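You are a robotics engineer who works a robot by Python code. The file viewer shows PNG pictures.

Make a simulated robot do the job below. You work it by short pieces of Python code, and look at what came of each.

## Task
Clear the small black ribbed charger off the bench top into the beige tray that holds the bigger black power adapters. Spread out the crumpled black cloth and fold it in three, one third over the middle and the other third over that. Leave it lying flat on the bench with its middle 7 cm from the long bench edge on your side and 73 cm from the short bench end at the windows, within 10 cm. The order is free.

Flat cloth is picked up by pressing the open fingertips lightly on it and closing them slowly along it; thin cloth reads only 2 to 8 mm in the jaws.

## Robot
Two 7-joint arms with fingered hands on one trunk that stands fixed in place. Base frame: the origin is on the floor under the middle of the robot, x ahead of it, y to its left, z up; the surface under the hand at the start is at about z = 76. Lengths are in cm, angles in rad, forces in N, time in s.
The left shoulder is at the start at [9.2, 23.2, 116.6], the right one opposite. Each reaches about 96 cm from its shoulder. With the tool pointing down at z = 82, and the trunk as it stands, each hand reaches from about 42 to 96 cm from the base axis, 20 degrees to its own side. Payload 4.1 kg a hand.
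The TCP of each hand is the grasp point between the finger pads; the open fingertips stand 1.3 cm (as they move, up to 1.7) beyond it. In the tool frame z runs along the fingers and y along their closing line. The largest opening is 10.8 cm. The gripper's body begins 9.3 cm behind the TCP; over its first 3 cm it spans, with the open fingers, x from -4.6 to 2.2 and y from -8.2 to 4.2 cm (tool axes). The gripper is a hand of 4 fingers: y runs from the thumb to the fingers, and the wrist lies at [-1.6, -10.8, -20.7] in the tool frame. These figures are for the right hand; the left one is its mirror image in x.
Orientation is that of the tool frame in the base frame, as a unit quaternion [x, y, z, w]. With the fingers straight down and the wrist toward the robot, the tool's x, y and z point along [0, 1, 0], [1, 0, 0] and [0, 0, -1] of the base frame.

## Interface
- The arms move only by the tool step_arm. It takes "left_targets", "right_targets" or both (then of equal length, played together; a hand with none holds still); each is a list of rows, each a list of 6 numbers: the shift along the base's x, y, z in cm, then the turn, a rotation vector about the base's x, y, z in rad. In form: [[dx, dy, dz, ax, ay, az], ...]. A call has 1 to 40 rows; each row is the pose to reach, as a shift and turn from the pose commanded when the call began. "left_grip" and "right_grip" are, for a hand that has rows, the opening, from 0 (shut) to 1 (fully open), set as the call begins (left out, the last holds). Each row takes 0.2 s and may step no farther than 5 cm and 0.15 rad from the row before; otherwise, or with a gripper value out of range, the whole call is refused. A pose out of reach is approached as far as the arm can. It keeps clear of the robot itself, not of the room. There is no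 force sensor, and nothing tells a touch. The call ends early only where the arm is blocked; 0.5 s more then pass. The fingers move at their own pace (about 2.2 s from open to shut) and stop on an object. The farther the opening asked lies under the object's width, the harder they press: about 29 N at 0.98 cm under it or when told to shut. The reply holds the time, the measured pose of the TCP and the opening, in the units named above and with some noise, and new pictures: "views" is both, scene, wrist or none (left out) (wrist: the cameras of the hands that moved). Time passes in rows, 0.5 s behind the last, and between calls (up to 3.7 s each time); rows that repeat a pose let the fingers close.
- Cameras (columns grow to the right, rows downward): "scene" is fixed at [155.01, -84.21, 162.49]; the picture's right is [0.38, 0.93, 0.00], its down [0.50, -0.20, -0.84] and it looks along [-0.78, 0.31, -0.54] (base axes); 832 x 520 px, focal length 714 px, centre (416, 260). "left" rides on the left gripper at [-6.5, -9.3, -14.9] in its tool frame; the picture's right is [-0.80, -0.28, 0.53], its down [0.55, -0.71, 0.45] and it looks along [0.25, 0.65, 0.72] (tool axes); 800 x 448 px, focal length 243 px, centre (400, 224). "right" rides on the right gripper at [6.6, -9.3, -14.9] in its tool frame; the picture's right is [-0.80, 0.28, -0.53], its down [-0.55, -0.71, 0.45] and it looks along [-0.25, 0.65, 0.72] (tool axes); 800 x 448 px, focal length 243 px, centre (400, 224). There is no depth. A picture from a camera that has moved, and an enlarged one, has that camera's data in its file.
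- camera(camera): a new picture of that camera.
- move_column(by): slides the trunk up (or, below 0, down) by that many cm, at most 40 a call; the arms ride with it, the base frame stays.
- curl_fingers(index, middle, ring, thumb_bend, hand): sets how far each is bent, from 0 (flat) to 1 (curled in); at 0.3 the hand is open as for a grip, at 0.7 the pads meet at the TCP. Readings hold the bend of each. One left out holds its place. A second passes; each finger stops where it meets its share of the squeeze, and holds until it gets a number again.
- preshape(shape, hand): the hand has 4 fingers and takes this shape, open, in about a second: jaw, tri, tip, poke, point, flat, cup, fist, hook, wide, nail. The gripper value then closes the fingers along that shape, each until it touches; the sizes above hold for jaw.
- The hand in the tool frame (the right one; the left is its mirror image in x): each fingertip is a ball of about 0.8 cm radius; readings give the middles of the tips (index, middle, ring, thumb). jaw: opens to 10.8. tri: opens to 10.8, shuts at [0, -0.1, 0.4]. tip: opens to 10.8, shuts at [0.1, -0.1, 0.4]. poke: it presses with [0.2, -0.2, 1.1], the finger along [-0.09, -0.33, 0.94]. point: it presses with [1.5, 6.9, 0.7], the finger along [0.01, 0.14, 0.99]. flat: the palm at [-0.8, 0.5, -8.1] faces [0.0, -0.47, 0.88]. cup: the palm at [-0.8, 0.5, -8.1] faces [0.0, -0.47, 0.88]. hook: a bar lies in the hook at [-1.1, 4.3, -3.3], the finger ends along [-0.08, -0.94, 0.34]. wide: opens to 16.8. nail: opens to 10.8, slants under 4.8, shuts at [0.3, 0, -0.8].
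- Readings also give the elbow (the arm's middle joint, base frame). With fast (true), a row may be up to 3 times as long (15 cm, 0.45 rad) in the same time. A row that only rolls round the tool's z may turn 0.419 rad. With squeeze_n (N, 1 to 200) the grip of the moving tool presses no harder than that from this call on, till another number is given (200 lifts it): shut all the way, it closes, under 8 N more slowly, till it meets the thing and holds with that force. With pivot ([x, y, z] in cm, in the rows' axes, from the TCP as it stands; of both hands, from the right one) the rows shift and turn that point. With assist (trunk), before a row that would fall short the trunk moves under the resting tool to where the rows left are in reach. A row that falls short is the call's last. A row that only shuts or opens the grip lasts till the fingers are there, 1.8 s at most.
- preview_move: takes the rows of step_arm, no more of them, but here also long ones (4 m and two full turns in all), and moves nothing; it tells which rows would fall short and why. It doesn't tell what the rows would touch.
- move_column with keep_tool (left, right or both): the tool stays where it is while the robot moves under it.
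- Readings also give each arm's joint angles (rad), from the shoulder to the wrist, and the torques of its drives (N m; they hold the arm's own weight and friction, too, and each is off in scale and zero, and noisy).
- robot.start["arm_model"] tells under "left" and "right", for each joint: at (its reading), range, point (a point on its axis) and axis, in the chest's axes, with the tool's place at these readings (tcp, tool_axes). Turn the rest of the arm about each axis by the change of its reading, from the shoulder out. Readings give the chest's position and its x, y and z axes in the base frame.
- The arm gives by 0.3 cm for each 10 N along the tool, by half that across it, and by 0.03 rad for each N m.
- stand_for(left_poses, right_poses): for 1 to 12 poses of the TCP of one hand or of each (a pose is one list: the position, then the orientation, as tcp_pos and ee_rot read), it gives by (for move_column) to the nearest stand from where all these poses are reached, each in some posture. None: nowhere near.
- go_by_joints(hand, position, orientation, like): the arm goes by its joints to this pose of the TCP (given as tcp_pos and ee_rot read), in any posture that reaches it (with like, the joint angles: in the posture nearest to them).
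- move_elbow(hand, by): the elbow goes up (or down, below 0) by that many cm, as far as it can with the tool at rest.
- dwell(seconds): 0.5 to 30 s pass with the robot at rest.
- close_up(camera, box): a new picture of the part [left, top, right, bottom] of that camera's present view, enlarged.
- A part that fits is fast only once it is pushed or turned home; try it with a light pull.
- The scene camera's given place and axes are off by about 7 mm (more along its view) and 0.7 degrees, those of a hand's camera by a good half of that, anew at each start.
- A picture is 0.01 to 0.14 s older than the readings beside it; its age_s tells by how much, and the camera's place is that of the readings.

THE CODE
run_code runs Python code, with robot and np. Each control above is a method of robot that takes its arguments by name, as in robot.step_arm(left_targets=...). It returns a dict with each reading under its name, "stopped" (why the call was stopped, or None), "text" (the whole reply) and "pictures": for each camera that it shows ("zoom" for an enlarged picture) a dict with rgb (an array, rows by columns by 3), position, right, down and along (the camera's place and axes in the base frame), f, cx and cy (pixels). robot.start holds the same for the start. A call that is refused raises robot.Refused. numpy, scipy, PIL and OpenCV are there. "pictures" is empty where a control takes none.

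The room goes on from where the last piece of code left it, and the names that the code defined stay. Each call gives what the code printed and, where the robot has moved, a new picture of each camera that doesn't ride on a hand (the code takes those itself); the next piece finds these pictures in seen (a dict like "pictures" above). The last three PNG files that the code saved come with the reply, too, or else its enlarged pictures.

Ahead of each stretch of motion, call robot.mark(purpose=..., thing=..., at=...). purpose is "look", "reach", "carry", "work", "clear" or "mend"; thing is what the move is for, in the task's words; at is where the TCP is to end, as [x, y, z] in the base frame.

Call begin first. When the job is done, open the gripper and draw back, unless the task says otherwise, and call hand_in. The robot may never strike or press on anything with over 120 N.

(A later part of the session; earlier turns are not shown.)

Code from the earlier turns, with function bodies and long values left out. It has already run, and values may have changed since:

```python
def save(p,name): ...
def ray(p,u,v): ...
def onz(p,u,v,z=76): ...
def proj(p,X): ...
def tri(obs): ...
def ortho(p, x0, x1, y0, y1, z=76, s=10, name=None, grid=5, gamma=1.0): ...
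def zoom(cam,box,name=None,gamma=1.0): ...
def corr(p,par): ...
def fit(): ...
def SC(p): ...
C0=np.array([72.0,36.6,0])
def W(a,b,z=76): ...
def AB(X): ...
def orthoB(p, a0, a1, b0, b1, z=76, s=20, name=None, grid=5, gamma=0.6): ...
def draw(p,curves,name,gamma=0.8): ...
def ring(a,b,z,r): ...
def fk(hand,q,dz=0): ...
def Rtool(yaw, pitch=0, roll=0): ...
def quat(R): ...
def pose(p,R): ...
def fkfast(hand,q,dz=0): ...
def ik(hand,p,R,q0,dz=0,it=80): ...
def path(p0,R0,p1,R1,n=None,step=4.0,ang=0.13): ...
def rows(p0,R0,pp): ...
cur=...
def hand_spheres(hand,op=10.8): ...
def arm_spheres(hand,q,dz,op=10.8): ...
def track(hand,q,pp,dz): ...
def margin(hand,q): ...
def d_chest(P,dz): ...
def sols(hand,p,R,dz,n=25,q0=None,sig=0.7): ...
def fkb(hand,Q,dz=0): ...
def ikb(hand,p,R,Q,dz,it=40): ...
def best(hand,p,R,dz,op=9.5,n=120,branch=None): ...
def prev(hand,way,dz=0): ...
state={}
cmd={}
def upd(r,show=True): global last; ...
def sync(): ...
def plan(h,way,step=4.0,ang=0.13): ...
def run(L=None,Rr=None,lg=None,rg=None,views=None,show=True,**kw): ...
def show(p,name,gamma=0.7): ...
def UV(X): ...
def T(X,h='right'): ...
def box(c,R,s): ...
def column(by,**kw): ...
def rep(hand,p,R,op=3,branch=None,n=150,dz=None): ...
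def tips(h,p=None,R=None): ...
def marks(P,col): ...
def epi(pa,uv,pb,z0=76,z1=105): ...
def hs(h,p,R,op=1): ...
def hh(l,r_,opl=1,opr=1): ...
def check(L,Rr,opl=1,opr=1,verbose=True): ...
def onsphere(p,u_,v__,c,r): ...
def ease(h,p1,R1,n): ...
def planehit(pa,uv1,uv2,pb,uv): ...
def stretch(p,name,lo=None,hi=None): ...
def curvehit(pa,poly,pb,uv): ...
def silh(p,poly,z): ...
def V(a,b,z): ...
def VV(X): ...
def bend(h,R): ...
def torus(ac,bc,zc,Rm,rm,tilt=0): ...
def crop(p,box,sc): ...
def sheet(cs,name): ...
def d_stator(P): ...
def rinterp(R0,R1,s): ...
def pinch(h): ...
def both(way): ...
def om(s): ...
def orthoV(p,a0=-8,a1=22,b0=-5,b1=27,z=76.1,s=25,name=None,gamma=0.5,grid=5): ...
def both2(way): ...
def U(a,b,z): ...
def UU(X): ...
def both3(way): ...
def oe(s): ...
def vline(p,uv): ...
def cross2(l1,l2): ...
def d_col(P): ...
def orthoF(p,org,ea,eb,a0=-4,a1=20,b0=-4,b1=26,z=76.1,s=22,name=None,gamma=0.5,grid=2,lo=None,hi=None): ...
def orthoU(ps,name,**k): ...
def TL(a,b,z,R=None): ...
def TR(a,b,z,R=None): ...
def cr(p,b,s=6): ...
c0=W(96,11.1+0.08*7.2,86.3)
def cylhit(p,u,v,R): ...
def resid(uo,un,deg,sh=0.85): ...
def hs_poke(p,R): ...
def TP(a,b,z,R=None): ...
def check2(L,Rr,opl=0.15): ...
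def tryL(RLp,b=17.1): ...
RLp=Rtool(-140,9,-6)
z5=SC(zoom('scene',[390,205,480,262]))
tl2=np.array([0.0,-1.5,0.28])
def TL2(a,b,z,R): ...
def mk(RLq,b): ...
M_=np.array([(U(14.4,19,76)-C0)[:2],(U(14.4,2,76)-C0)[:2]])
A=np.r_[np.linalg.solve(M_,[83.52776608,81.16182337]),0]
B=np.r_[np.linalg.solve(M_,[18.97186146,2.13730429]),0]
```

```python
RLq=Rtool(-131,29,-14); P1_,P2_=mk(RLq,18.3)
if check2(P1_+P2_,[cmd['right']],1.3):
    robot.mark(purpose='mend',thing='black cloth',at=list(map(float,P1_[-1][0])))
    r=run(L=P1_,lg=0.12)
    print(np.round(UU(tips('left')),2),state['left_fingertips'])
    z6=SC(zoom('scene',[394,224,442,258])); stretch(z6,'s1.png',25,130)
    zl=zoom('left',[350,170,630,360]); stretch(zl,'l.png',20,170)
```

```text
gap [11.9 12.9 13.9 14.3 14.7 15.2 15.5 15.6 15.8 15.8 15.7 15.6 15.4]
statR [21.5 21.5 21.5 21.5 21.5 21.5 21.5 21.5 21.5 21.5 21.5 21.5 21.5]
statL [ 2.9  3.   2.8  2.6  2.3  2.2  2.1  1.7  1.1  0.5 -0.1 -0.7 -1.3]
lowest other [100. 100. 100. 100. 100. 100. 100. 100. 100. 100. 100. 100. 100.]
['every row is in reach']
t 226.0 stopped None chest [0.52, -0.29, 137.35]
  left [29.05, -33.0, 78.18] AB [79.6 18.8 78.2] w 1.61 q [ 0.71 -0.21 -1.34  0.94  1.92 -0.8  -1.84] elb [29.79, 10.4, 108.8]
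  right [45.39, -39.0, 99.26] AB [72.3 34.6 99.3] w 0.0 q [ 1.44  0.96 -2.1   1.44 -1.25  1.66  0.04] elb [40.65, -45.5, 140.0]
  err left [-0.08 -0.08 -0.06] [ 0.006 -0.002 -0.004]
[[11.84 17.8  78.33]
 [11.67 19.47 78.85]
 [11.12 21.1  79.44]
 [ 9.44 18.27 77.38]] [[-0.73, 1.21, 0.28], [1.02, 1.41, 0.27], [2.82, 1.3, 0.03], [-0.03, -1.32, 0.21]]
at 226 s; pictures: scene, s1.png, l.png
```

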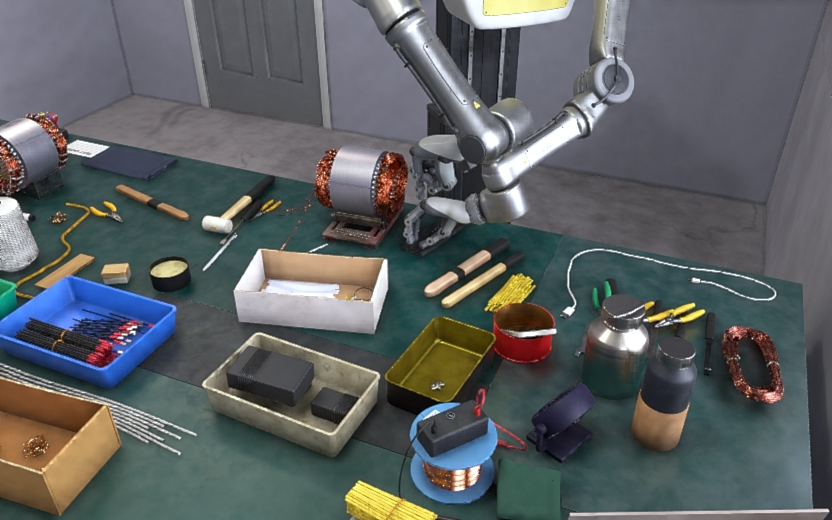

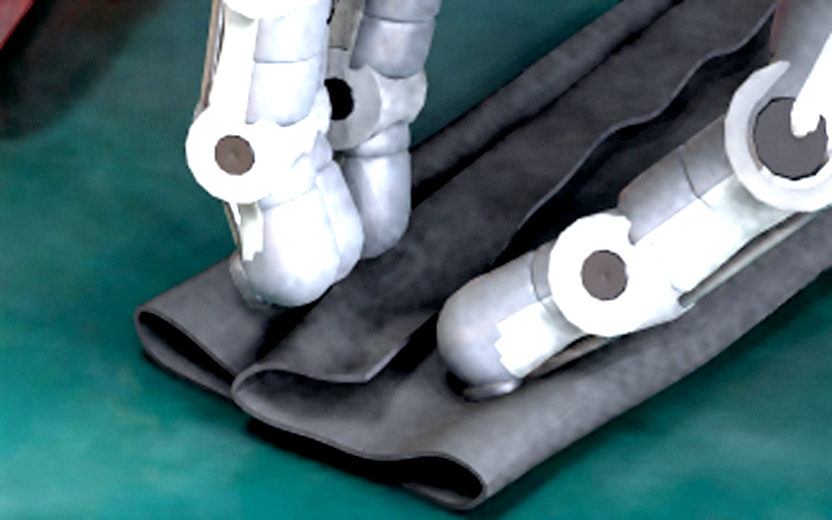

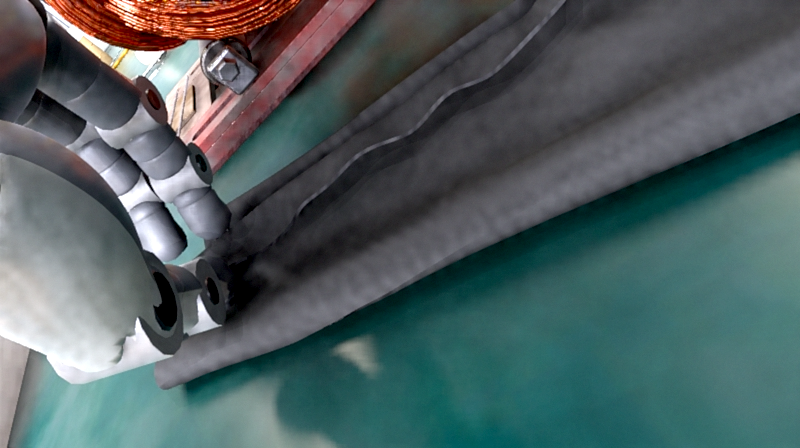

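```python
tl2=np.array([-0.03,-1.32,0.21])
P2_=[TL2(9.8,18.25,77.25,RLq),TL2(10.3,18.2,77.22,RLq),TL2(10.8,18.15,77.25,RLq),TL2(11.3,18.1,77.3,RLq)]
print(np.round([d_stator(hs('left',*a_,1.3)).min() for a_ in P2_],1), robot.preview_move(left_targets=rows(*cmd['left'],P2_))['text'][:80])
robot.mark(purpose='mend',thing='black cloth',at=list(map(float,P2_[-1][0])))
r=run(L=P2_)
print(np.round(UU(tips('left')),2))
z6=SC(zoom('scene',[394,224,442,258])); stretch(z6,'s1.png',25,130)
zl=zoom('left',[350,170,630,360]); stretch(zl,'l.png',20,170)
```

```text
[4.1 3.6 3.1 2.6] every row is in reach
left fingertips at the last pose, as now bent (base frame)
t 227.7 stopped None chest [0.51, -0.29, 137.36]
  left [27.61, -34.02, 78.1] AB [81.3 18.5 78.1] w 1.26 q [ 0.76 -0.23 -1.46  0.92  2.07 -0.72 -1.88] elb [30.41, 9.55, 110.06]
  right [45.37, -39.01, 99.26] AB [72.3 34.6 99.3] w 0.0 q [ 1.44  0.96 -2.1   1.44 -1.25  1.66  0.04] elb [40.65, -45.5, 140.0]
  err left [ 0.14 -0.04 -0.01] [ 0.     0.    -0.002]
[[13.87 17.58 78.26]
 [13.43 19.4  78.79]
 [13.06 21.04 79.51]
 [11.16 18.32 77.12]]
at 228 s; pictures: scene, s1.png, l.png
```

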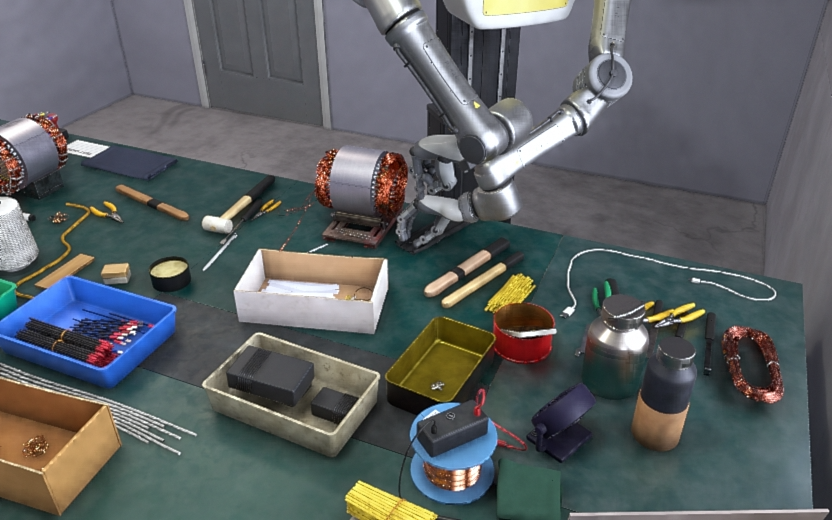

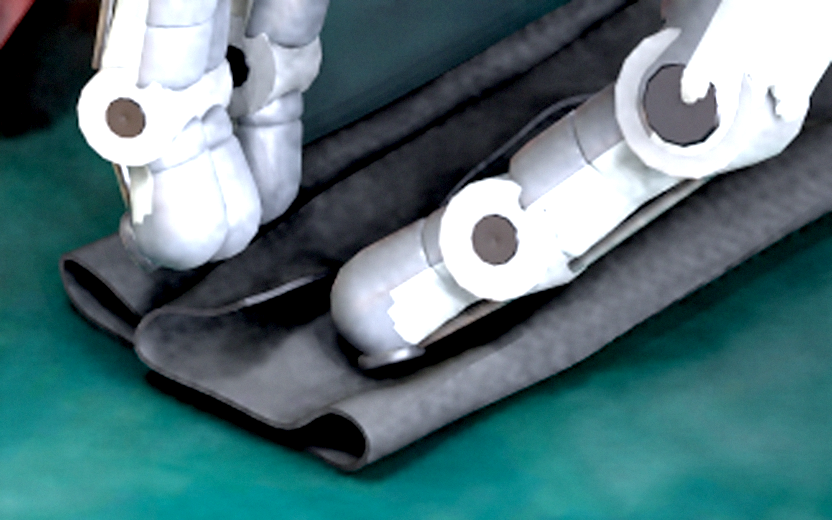

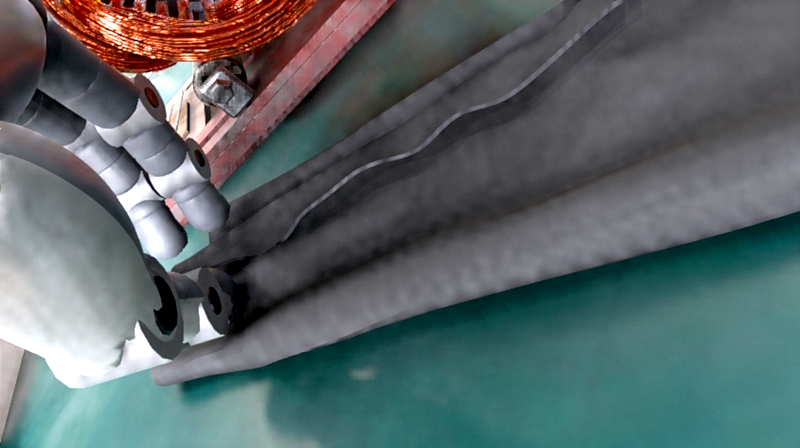

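```python
zs=SC(zoom('scene',[385,200,485,265])); zl=zoom('left',[370,150,680,370]); zr=zoom('right',[365,300,495,420])
orthoU([z5,zs,zl,zr],'o.png',a0=2,a1=18,z=76.5,s=26)
```

```text
at 228 s; pictures: o.png
```

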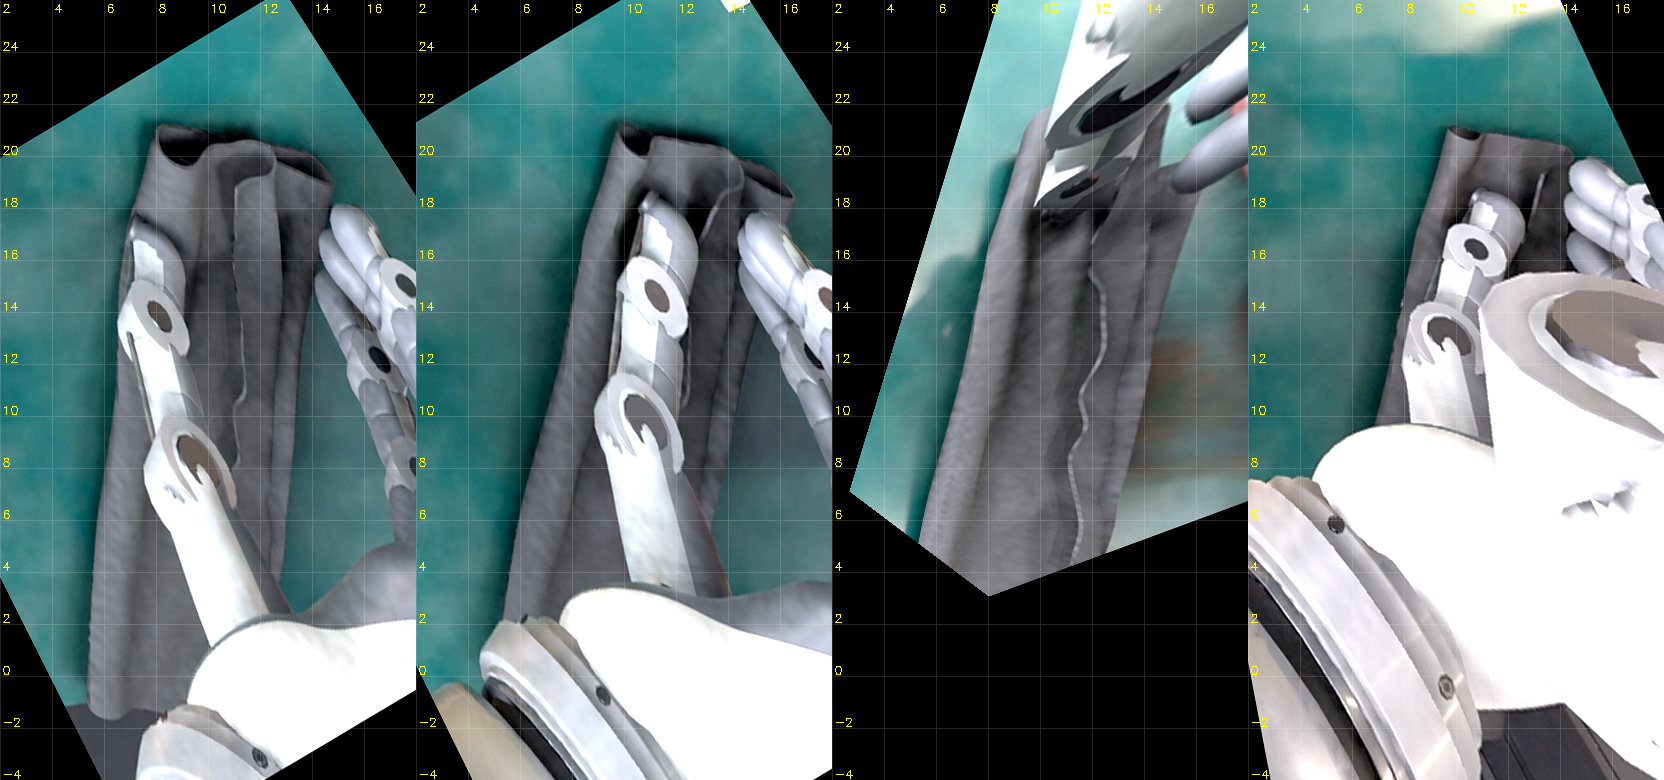

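```python
RLd=Rtool(-136,20,-10)
Dw=[(10.9,18.2,77.12),(10.2,18.35,77.1),(9.3,18.45,77.1),(8.3,18.5,77.1),(7.3,18.5,77.1)]
L=[TL2(*w,rinterp(RLq,RLd,(k+1)/10)) for k,w in enumerate(Dw)]
t=robot.preview_move(left_targets=rows(*cmd['left'],L))['text']; print(t[:100])
if 'short' not in t:
    robot.mark(purpose='carry',thing='black cloth',at=list(map(float,L[-1][0])))
    r=run(L=L)
    print(np.round(UU(tips('left')),2))
    zs=SC(zoom('scene',[395,200,495,265])); stretch(zs,'s1.png',25,140); zl=zoom('left',[370,150,680,370]); zr=zoom('right',[365,300,495,420])
    orthoU([zs,zl,zr],'o.png',a0=-2,a1=16,z=76.5,s=26)
```

```text
every row is in reach
left fingertips at the last pose, as now bent (base frame): [[29.2, -32.3, 77.
t 229.2 stopped None chest [0.44, -0.27, 137.45]
  left [30.78, -32.01, 78.02] AB [77.7 19.4 78. ] w 1.33 q [ 0.84 -0.22 -1.48  0.87  2.1  -0.77 -1.85] elb [32.52, 9.2, 112.04]
  right [45.37, -38.99, 99.26] AB [72.3 34.6 99.3] w 0.0 q [ 1.44  0.96 -2.1   1.44 -1.25  1.66  0.04] elb [40.65, -45.5, 140.0]
  err left [-0.08 -0.08  0.19] [-0.002  0.008 -0.003]
[[10.12 17.84 78.11]
 [ 9.76 19.7  78.58]
 [ 9.48 21.38 79.23]
 [ 7.45 18.59 77.29]]
at 229 s; pictures: scene, s1.png, o.png
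```

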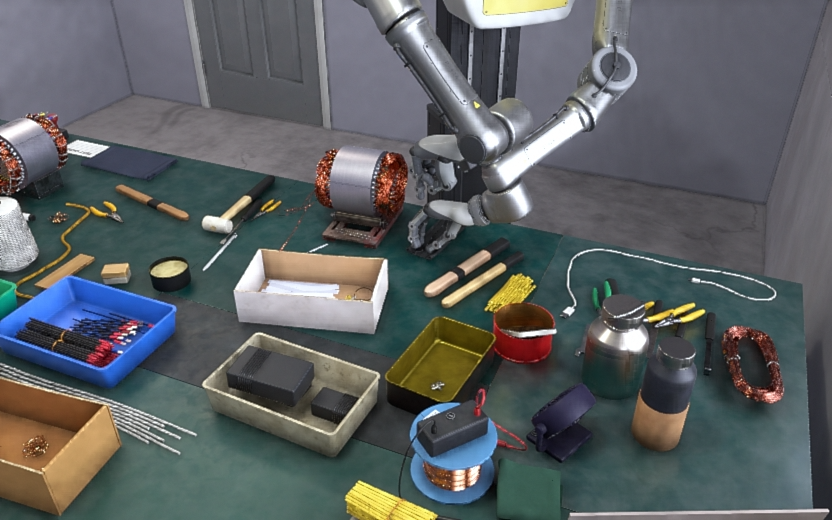

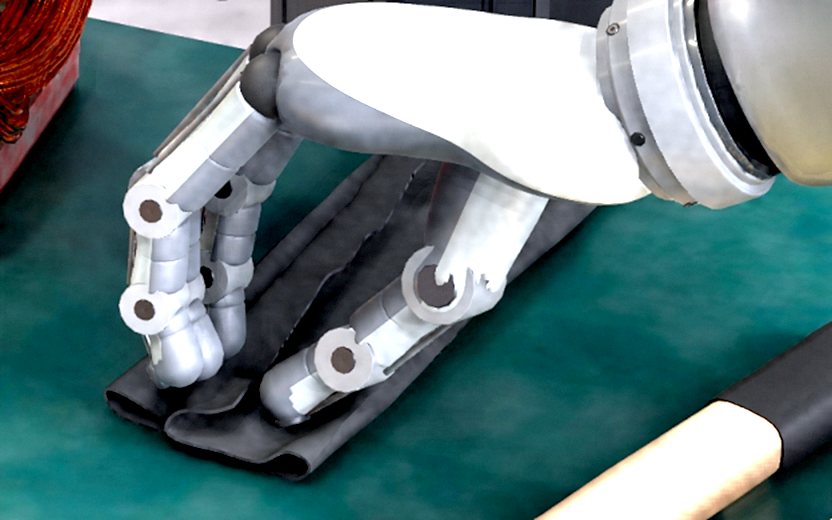

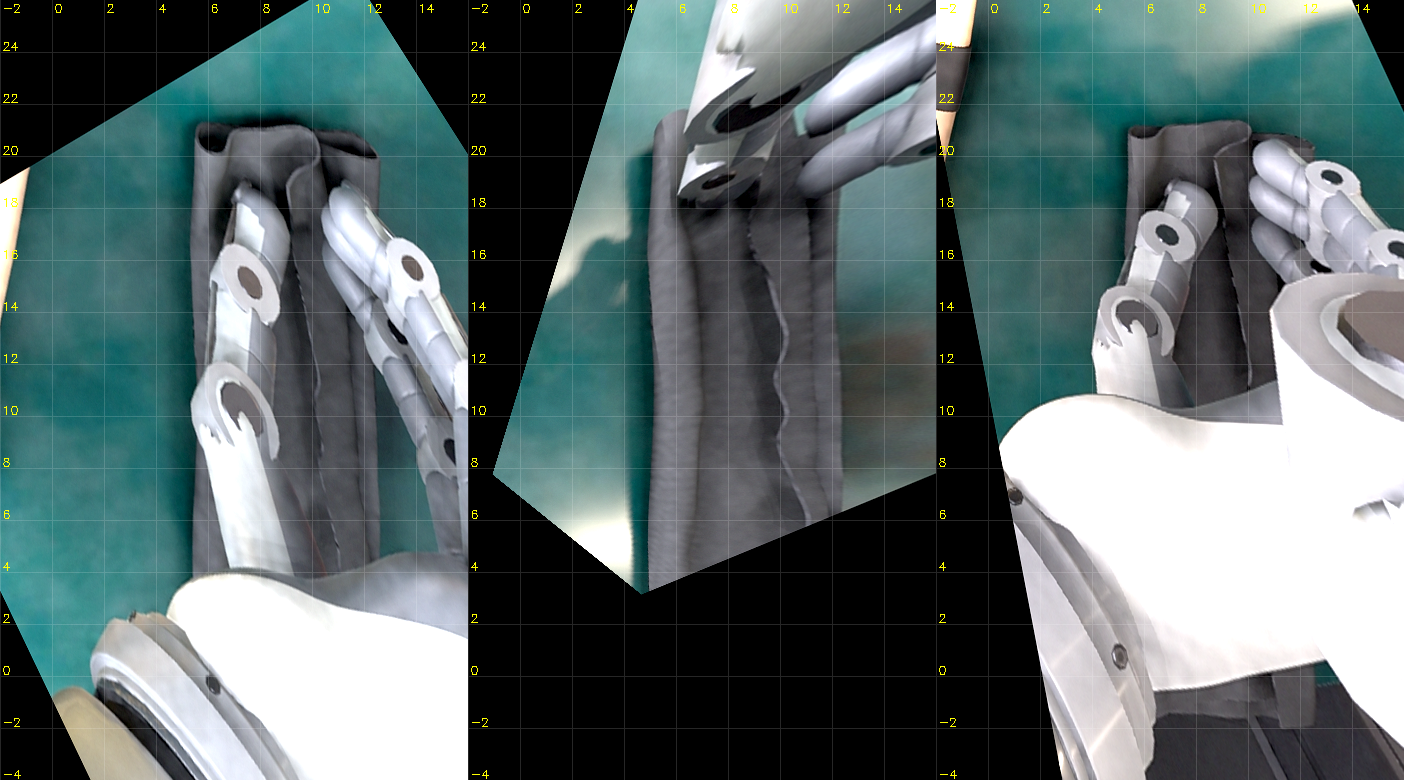

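```python
Dw=[(6.4,18.45,77.1),(5.4,18.3,77.1),(4.4,18.1,77.1),(3.5,17.85,77.1)]
L=[TL2(*w,rinterp(RLq,RLd,(k+6)/9)) for k,w in enumerate(Dw)]
RLn=Rtool(-140,20,-3)
Mw=[(3.5,17.8,77.9),(3.7,17.0,79.2),(4.3,14.8,80.2),(5.1,11.8,80.6),(6.0,8.6,80.6),(6.8,5.8,80.3),(7.3,3.9,79.8),(7.5,3.2,79.2)]
L+=[TL2(*w,rinterp(RLd,RLn,k/7)) for k,w in enumerate(Mw)]
t=robot.preview_move(left_targets=rows(*cmd['left'],L))['text']; print(t[:100])
if 'short' not in t:
    robot.mark(purpose='carry',thing='black cloth',at=list(map(float,L[-1][0])))
    r=run(L=L)
    print(np.round(UU(tips('left')),2))
    zs=SC(zoom('scene',[395,200,495,265])); stretch(zs,'s1.png',25,140); zl=zoom('left',[250,200,540,420]); zr=zoom('right',[345,310,495,430]); stretch(zl,'l.png',20,170)
    orthoU([zs,zl,zr],'o.png',a0=-2,a1=16,z=76.5,s=26)
```

```text
every row is in reach
left fingertips at the last pose, as now bent (base frame): [[19.7, -20.1, 79.
t 232.0 stopped None chest [0.54, -0.12, 137.46]
  left [21.38, -19.77, 79.66] AB [75.7  4.1 79.7] w 1.37 q [ 0.88  0.11 -1.73  1.58  1.77 -0.58 -1.27] elb [36.9, 21.0, 112.09]
  right [45.39, -39.03, 99.24] AB [72.3 34.7 99.2] w 0.0 q [ 1.44  0.96 -2.1   1.44 -1.25  1.66  0.04] elb [40.65, -45.5, 140.0]
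  err left [-0.08  0.09 -0.19] [-0.002  0.003 -0.   ]
[[10.18  2.27 79.79]
 [10.04  4.21 79.96]
 [ 9.96  5.99 80.34]
 [ 7.33  3.12 78.86]]
at 232 s; pictures: scene, s1.png, l.png, o.png
```

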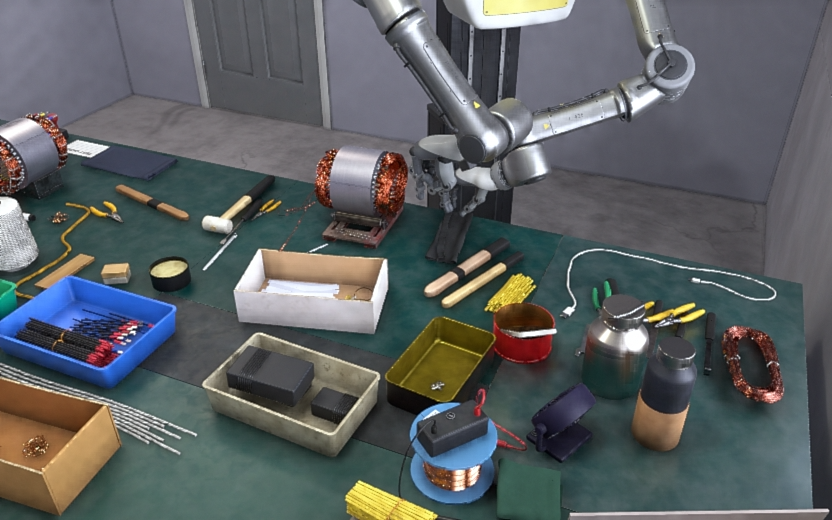

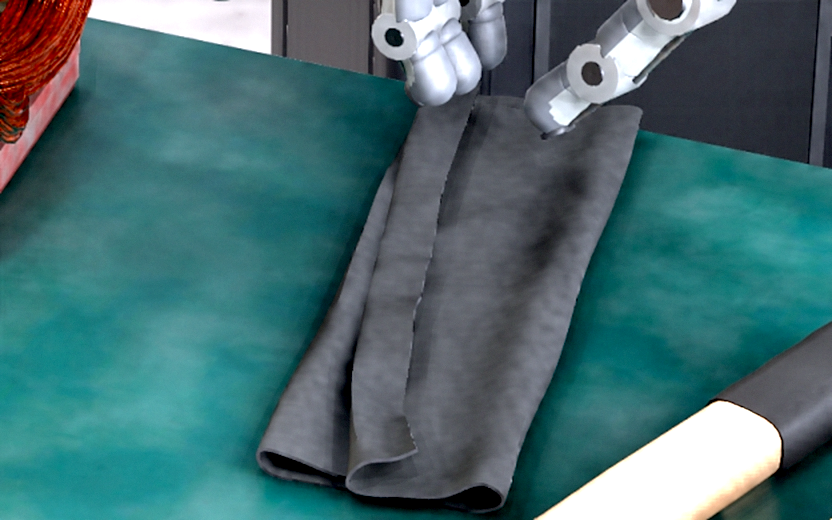

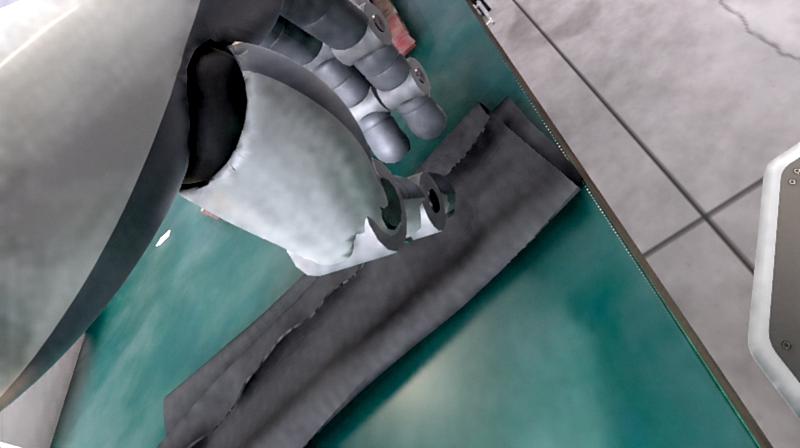

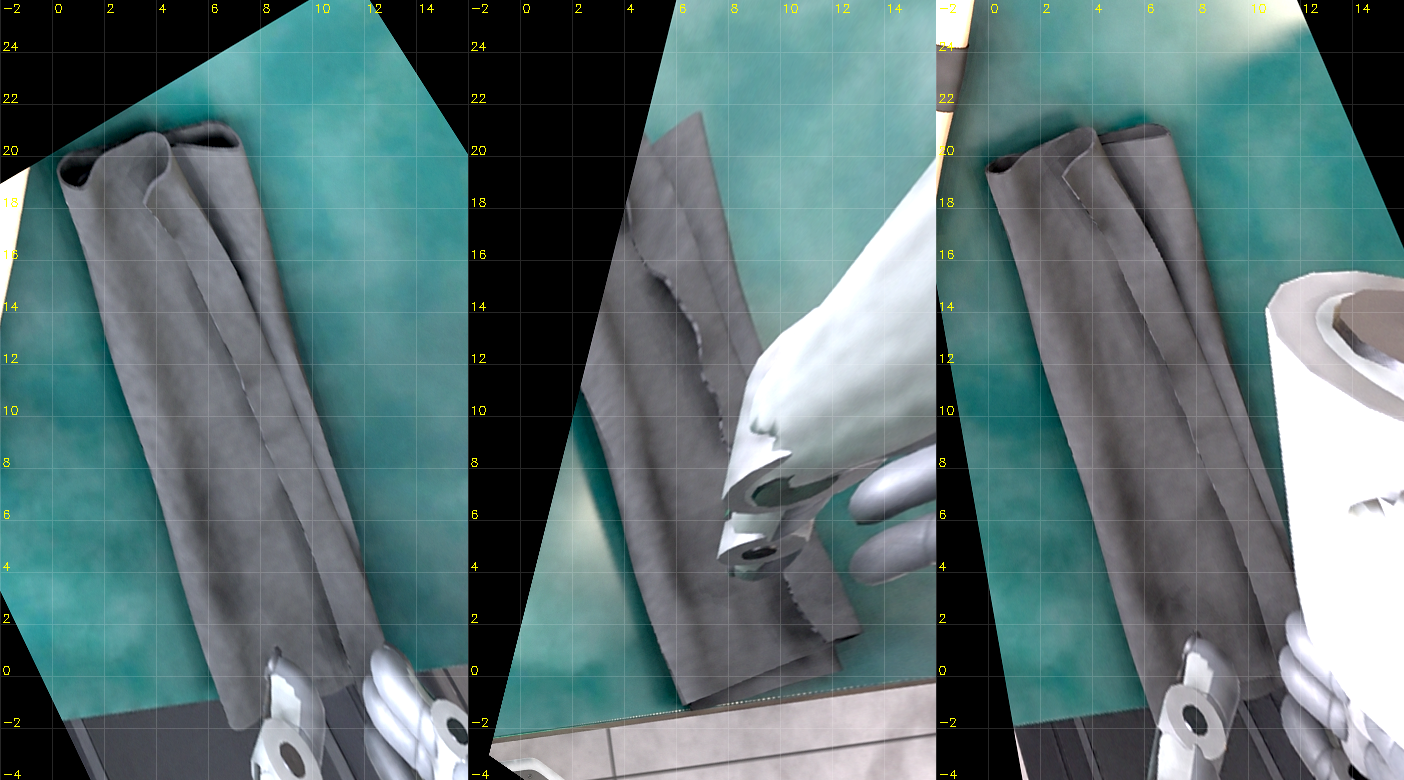

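```python
L=[TL2(7.15,3.0,78.4,RLn),TL2(7.05,2.9,77.8,RLn),TL2(7.0,2.9,77.42,RLn),TL2(6.5,2.75,77.42,RLn),TL2(5.9,2.6,77.42,RLn),TL2(5.3,2.45,77.42,RLn)]
t=robot.preview_move(left_targets=rows(*cmd['left'],L))['text']; print(t[:100])
if 'short' not in t:
    robot.mark(purpose='carry',thing='black cloth',at=list(map(float,L[-1][0])))
    r=run(L=L)
    print(np.round(UU(tips('left')),2))
    zs=SC(zoom('scene',[405,200,505,265])); stretch(zs,'s1.png',25,140); zl=zoom('left',[250,200,540,420]); zr=zoom('right',[345,310,495,430]); stretch(zl,'l.png',20,170)
    orthoU([zs,zl,zr],'o.png',a0=-2,a1=16,z=76.5,s=26)
```

```text
every row is in reach
left fingertips at the last pose, as now bent (base frame): [[21.0, -18.2, 78.
t 233.6 stopped None chest [0.55, -0.09, 137.46]
  left [22.73, -17.94, 78.07] AB [73.4  3.7 78.1] w 1.38 q [ 0.84  0.14 -1.7   1.54  1.81 -0.64 -1.36] elb [35.94, 22.5, 111.37]
  right [45.4, -39.01, 99.24] AB [72.3 34.7 99.2] w 0.0 q [ 1.44  0.96 -2.1   1.44 -1.25  1.66  0.04] elb [40.65, -45.5, 140.0]
  err left [-0.03 -0.01  0.  ] [-0.002  0.003 -0.   ]
[[ 8.    1.62 78.2 ]
 [ 7.86  3.56 78.37]
 [ 7.78  5.34 78.75]
 [ 5.15  2.48 77.27]]
at 234 s; pictures: scene, s1.png, l.png, o.png
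```

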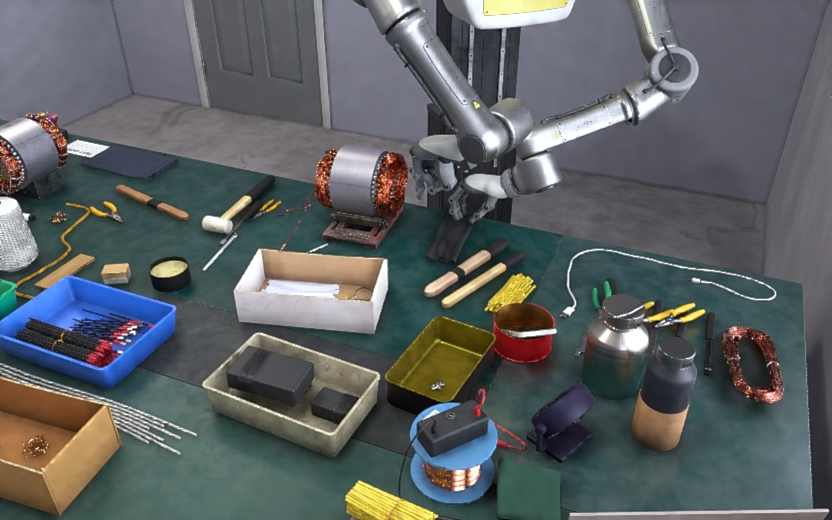

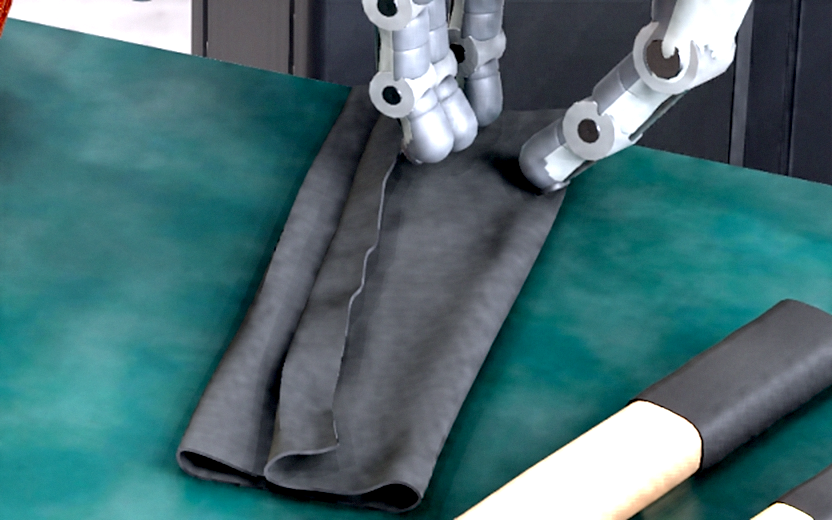

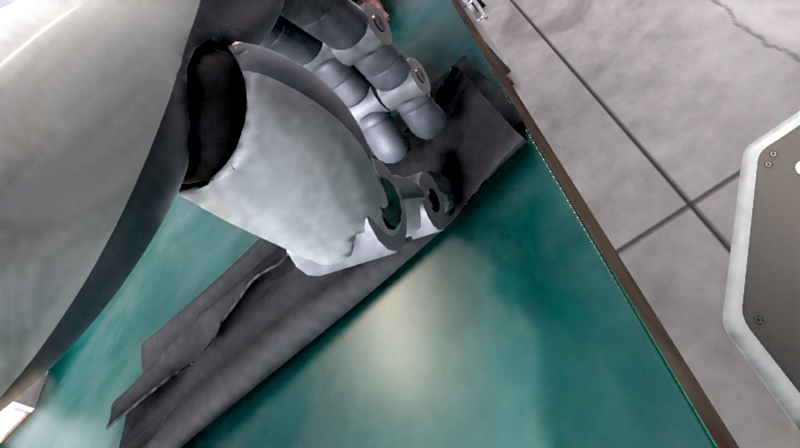

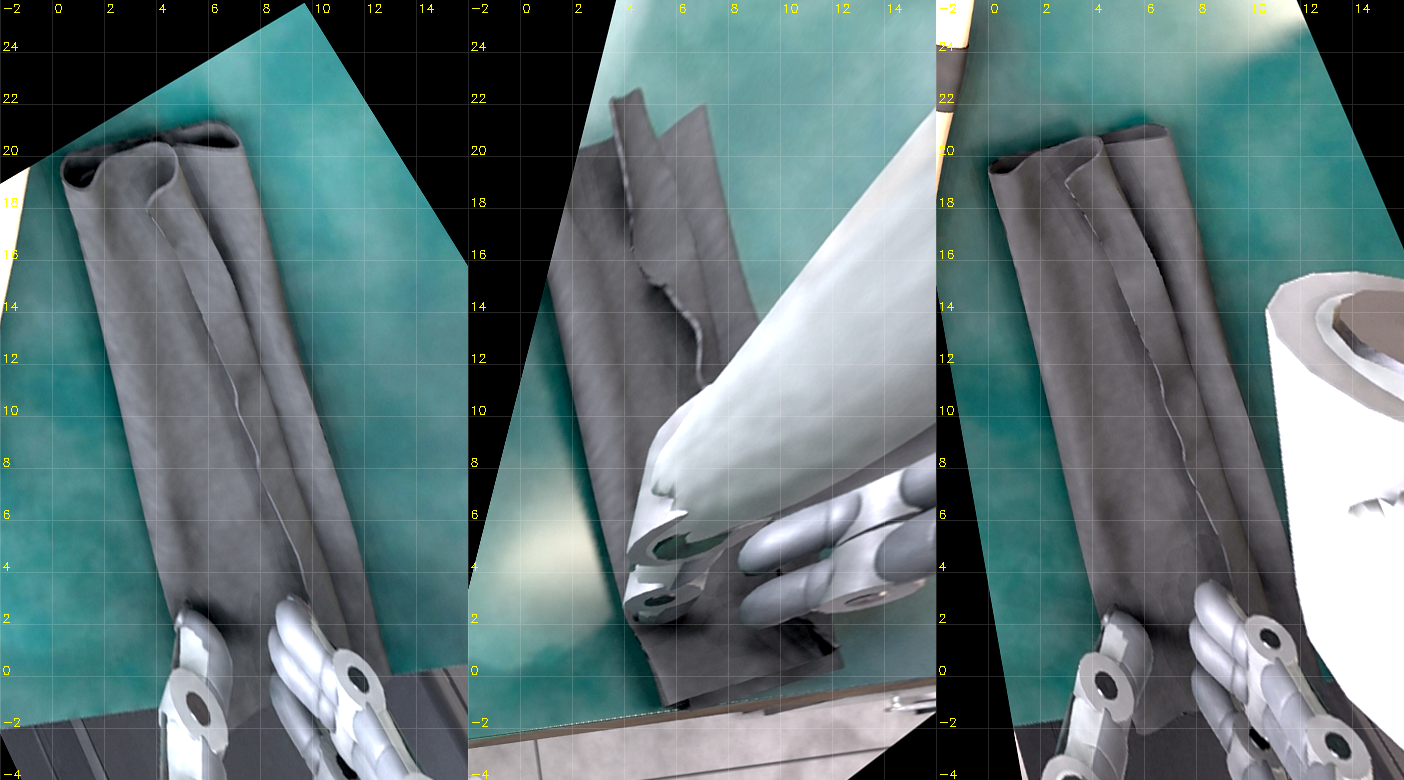

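```python
RLm=Rtool(-129,24,-3); tl3=np.array([0.1,-2.3,0.25])
def TL3(a,b,z,R=None): R=RLm if R is None else R; return (U(a,b,z)-R@tl3,R)
Mw=[(4.6,2.5,78.1),(4.5,3.4,79.2),(4.5,5.2,79.9),(4.6,7.3,80.0),(4.8,9.0,79.6),(5.0,9.9,78.9),(5.1,10.1,78.2),(5.15,10.1,77.65)]
L=[TL3(*w,rinterp(RLn,RLm,min(1,(k+1)/6))) for k,w in enumerate(Mw)]
Sw=[(5.15+0.968*d,10.1+0.25*d,z_) for d,z_ in ((0.6,77.65),(1.2,77.65),(1.8,77.65),(2.4,77.7),(3.0,77.75),(3.6,77.8),(4.2,77.85),(4.8,77.9))]
S_L=[TL3(*w) for w in Sw]
t=robot.preview_move(left_targets=rows(*cmd['left'],L+S_L))['text']; print(t[:100],np.round([d_stator(hs('left',*a_,3)).min() for a_ in L+S_L],1))
if 'short' not in t:
    robot.mark(purpose='work',thing='black cloth',at=list(map(float,L[-1][0])))
    r=run(L=L,lg=0.28)
    print(np.round(UU(tips('left')),2),state['left_fingertips'])
    zs=SC(zoom('scene',[418,212,482,264])); stretch(zs,'s1.png',25,140); zl=zoom('left',[320,200,540,370]); zr=zoom('right',[345,310,465,430]); stretch(zl,'l.png',20,170); stretch(zr,'r.png',20,150)
```

```text
every row is in reach
left fingertips at the last pose, as now bent (base frame): [[22.4, -29.0, 79. [ 9.9 10.   9.8  9.4  8.9  8.5  8.4  8.4  7.8  7.2  6.6  6.   5.4  4.8
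  4.2  3.6]
t 235.5 stopped None chest [0.54, -0.12, 137.44]
  left [27.05, -24.62, 78.77] AB [75.1 11.5 78.8] w 3.01 q [ 0.8   0.04 -1.57  1.36  1.87 -0.61 -1.38] elb [34.35, 18.75, 109.76]
  right [45.39, -39.01, 99.25] AB [72.3 34.6 99.2] w 0.0 q [ 1.44  0.97 -2.1   1.44 -1.25  1.66  0.04] elb [40.65, -45.5, 140.0]
  err left [ 0.05  0.04 -0.04] [ 0.     0.003 -0.001]
[[ 9.44 10.11 79.32]
 [ 9.02 11.93 79.38]
 [ 8.49 13.61 79.88]
 [ 5.05 10.1  77.59]] [[-0.85, 2.27, 0.37], [1.02, 2.29, 0.41], [2.8, 2.36, -0.01], [0.11, -2.34, 0.25]]
at 236 s; pictures: scene, s1.png, l.png, r.png
```

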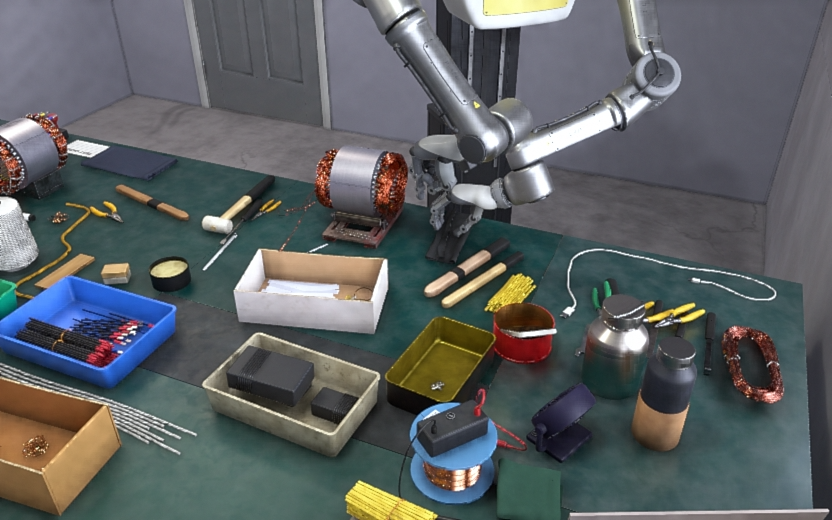

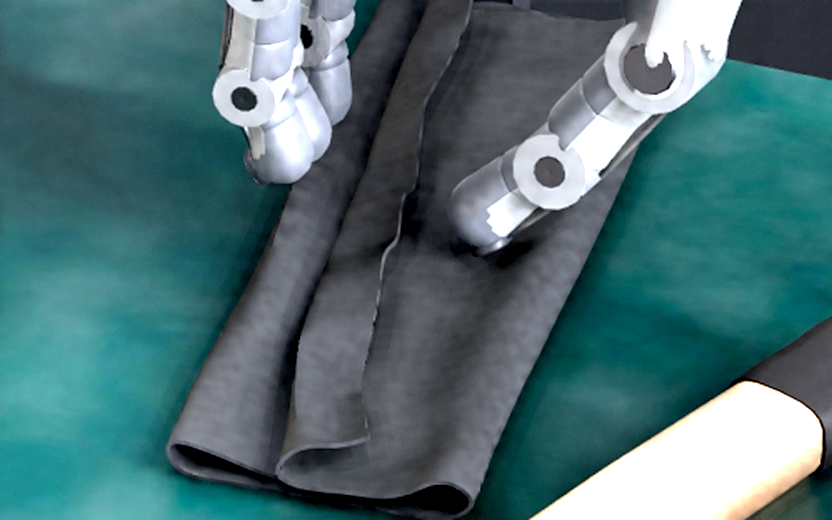

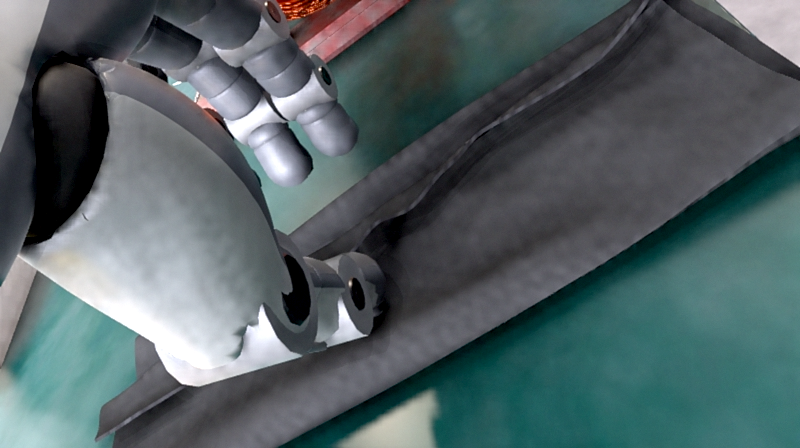

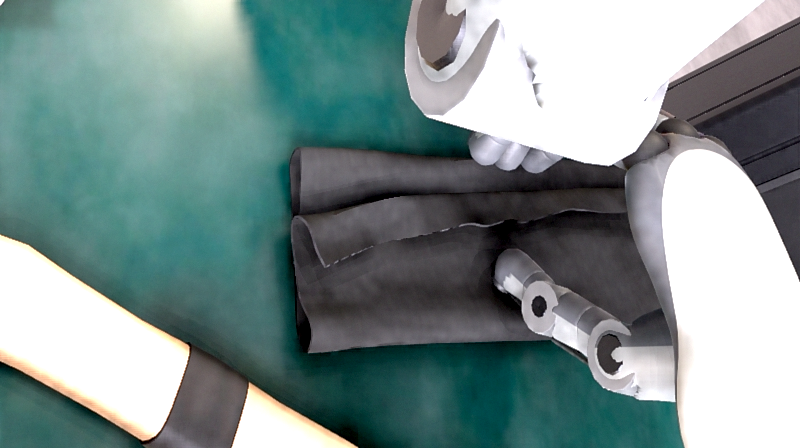

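```python
robot.mark(purpose='work',thing='black cloth',at=list(map(float,S_L[4][0])))
r=run(L=S_L[:5])
print(np.round(UU(tips('left')),2))
zs=SC(zoom('scene',[414,208,482,264])); stretch(zs,'s1.png',25,140); zl=zoom('left',[320,200,540,370]); zr=zoom('right',[345,310,465,430]); stretch(zl,'l.png',20,170); stretch(zr,'r.png',20,150)
```

```text
t 237.1 stopped None chest [0.54, -0.13, 137.44]
  left [25.02, -27.12, 78.77] AB [78.3 11.8 78.8] w 3.01 q [ 0.81 -0.02 -1.61  1.33  1.85 -0.56 -1.34] elb [34.19, 16.9, 110.05]
  right [45.39, -39.0, 99.24] AB [72.3 34.6 99.2] w 0.0 q [ 1.44  0.96 -2.1   1.44 -1.25  1.66  0.04] elb [40.65, -45.5, 140.0]
  err left [-0.11 -0.12 -0.14] [-0.002  0.004  0.   ]
[[12.56 10.89 79.32]
 [12.14 12.71 79.39]
 [11.61 14.39 79.89]
 [ 8.18 10.88 77.59]]
at 237 s; pictures: scene, s1.png, l.png, r.png
```

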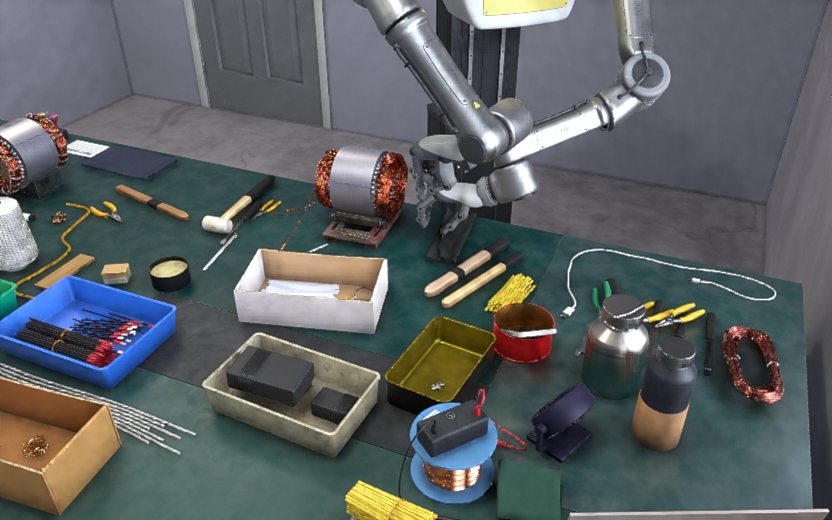

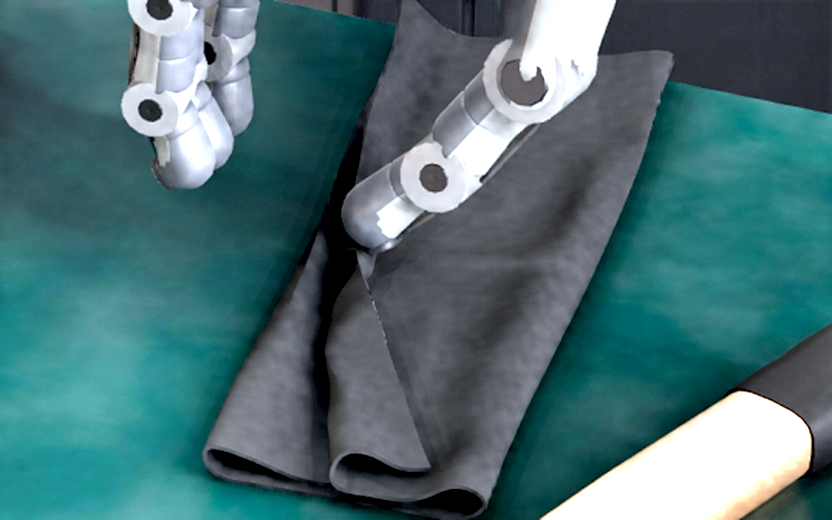

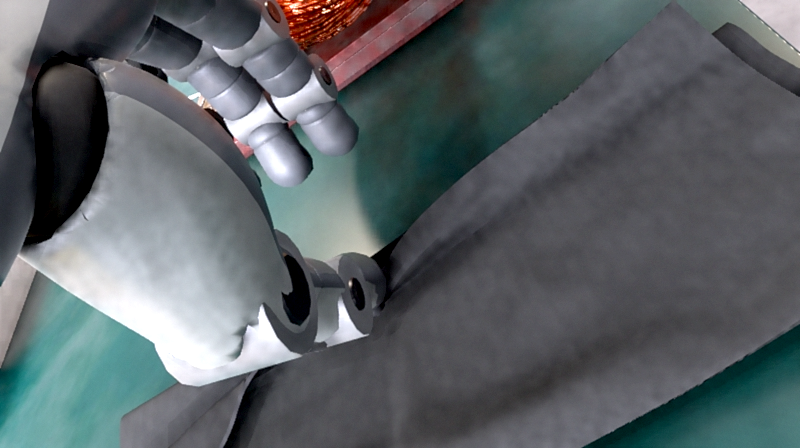

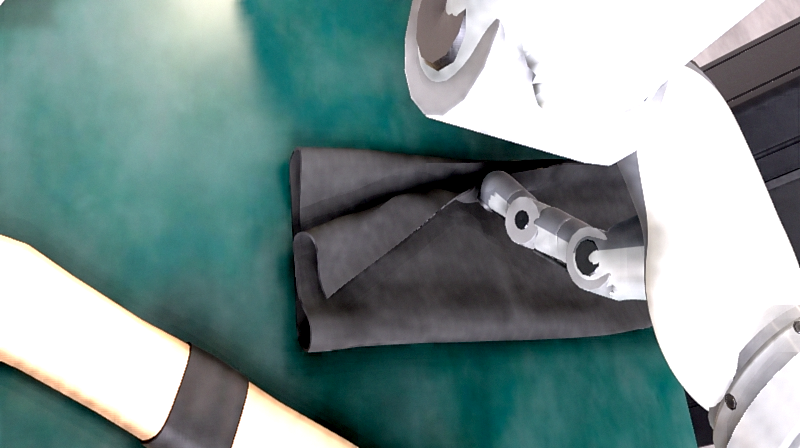

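```python
RLf=Rtool(-127,12,-3)
Mw=[(8.7,11.1,78.0),(9.2,11.3,78.7),(9.0,11.7,79.7),(7.8,12.7,80.6),(5.9,14.1,81.0),(3.9,15.6,80.9),(2.4,16.7,80.5)]
L=[TL3(*w,rinterp(RLm,RLf,max(0,k-1)/5)) for k,w in enumerate(Mw)]
t=robot.preview_move(left_targets=rows(*cmd['left'],L))['text']; print(t[:100],np.round([d_stator(hs('left',*a_,3)).min() for a_ in L],1))
if 'short' not in t:
    robot.mark(purpose='work',thing='black cloth',at=list(map(float,L[-1][0])))
    r=run(L=L)
    print(np.round(UU(tips('left')),2))
    zs=SC(zoom('scene',[410,208,490,266])); stretch(zs,'s1.png',25,140); zl=zoom('left',[350,130,670,350]); zr=zoom('right',[345,310,485,430]); stretch(zl,'l.png',20,170)
    orthoU([zs,zl,zr],'o.png',a0=-2,a1=16,z=76.7,s=26)
```

```text
every row is in reach
left fingertips at the last pose, as now bent (base frame): [[31.0, -29.8, 81. [4.7 4.1 4.2 4.8 6.  7.3 8.3]
t 239.0 stopped None chest [0.5, -0.37, 137.33]
  left [32.95, -28.6, 81.19] AB [73.7 18.5 81.2] w 3.01 q [ 0.94 -0.06 -1.58  1.28  1.62 -0.64 -1.02] elb [36.85, 13.71, 113.92]
  right [45.4, -39.02, 99.24] AB [72.3 34.7 99.2] w 0.0 q [ 1.44  0.96 -2.1   1.44 -1.25  1.66  0.04] elb [40.65, -45.5, 140.0]
  err left [-0.17 -0.11 -0.03] [-0.     0.003 -0.002]
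[[ 7.19 16.96 81.26]
 [ 6.71 18.77 81.32]
 [ 6.21 20.45 81.83]
 [ 2.56 16.69 80.46]]
at 239 s; pictures: scene, s1.png, l.png, o.png
```

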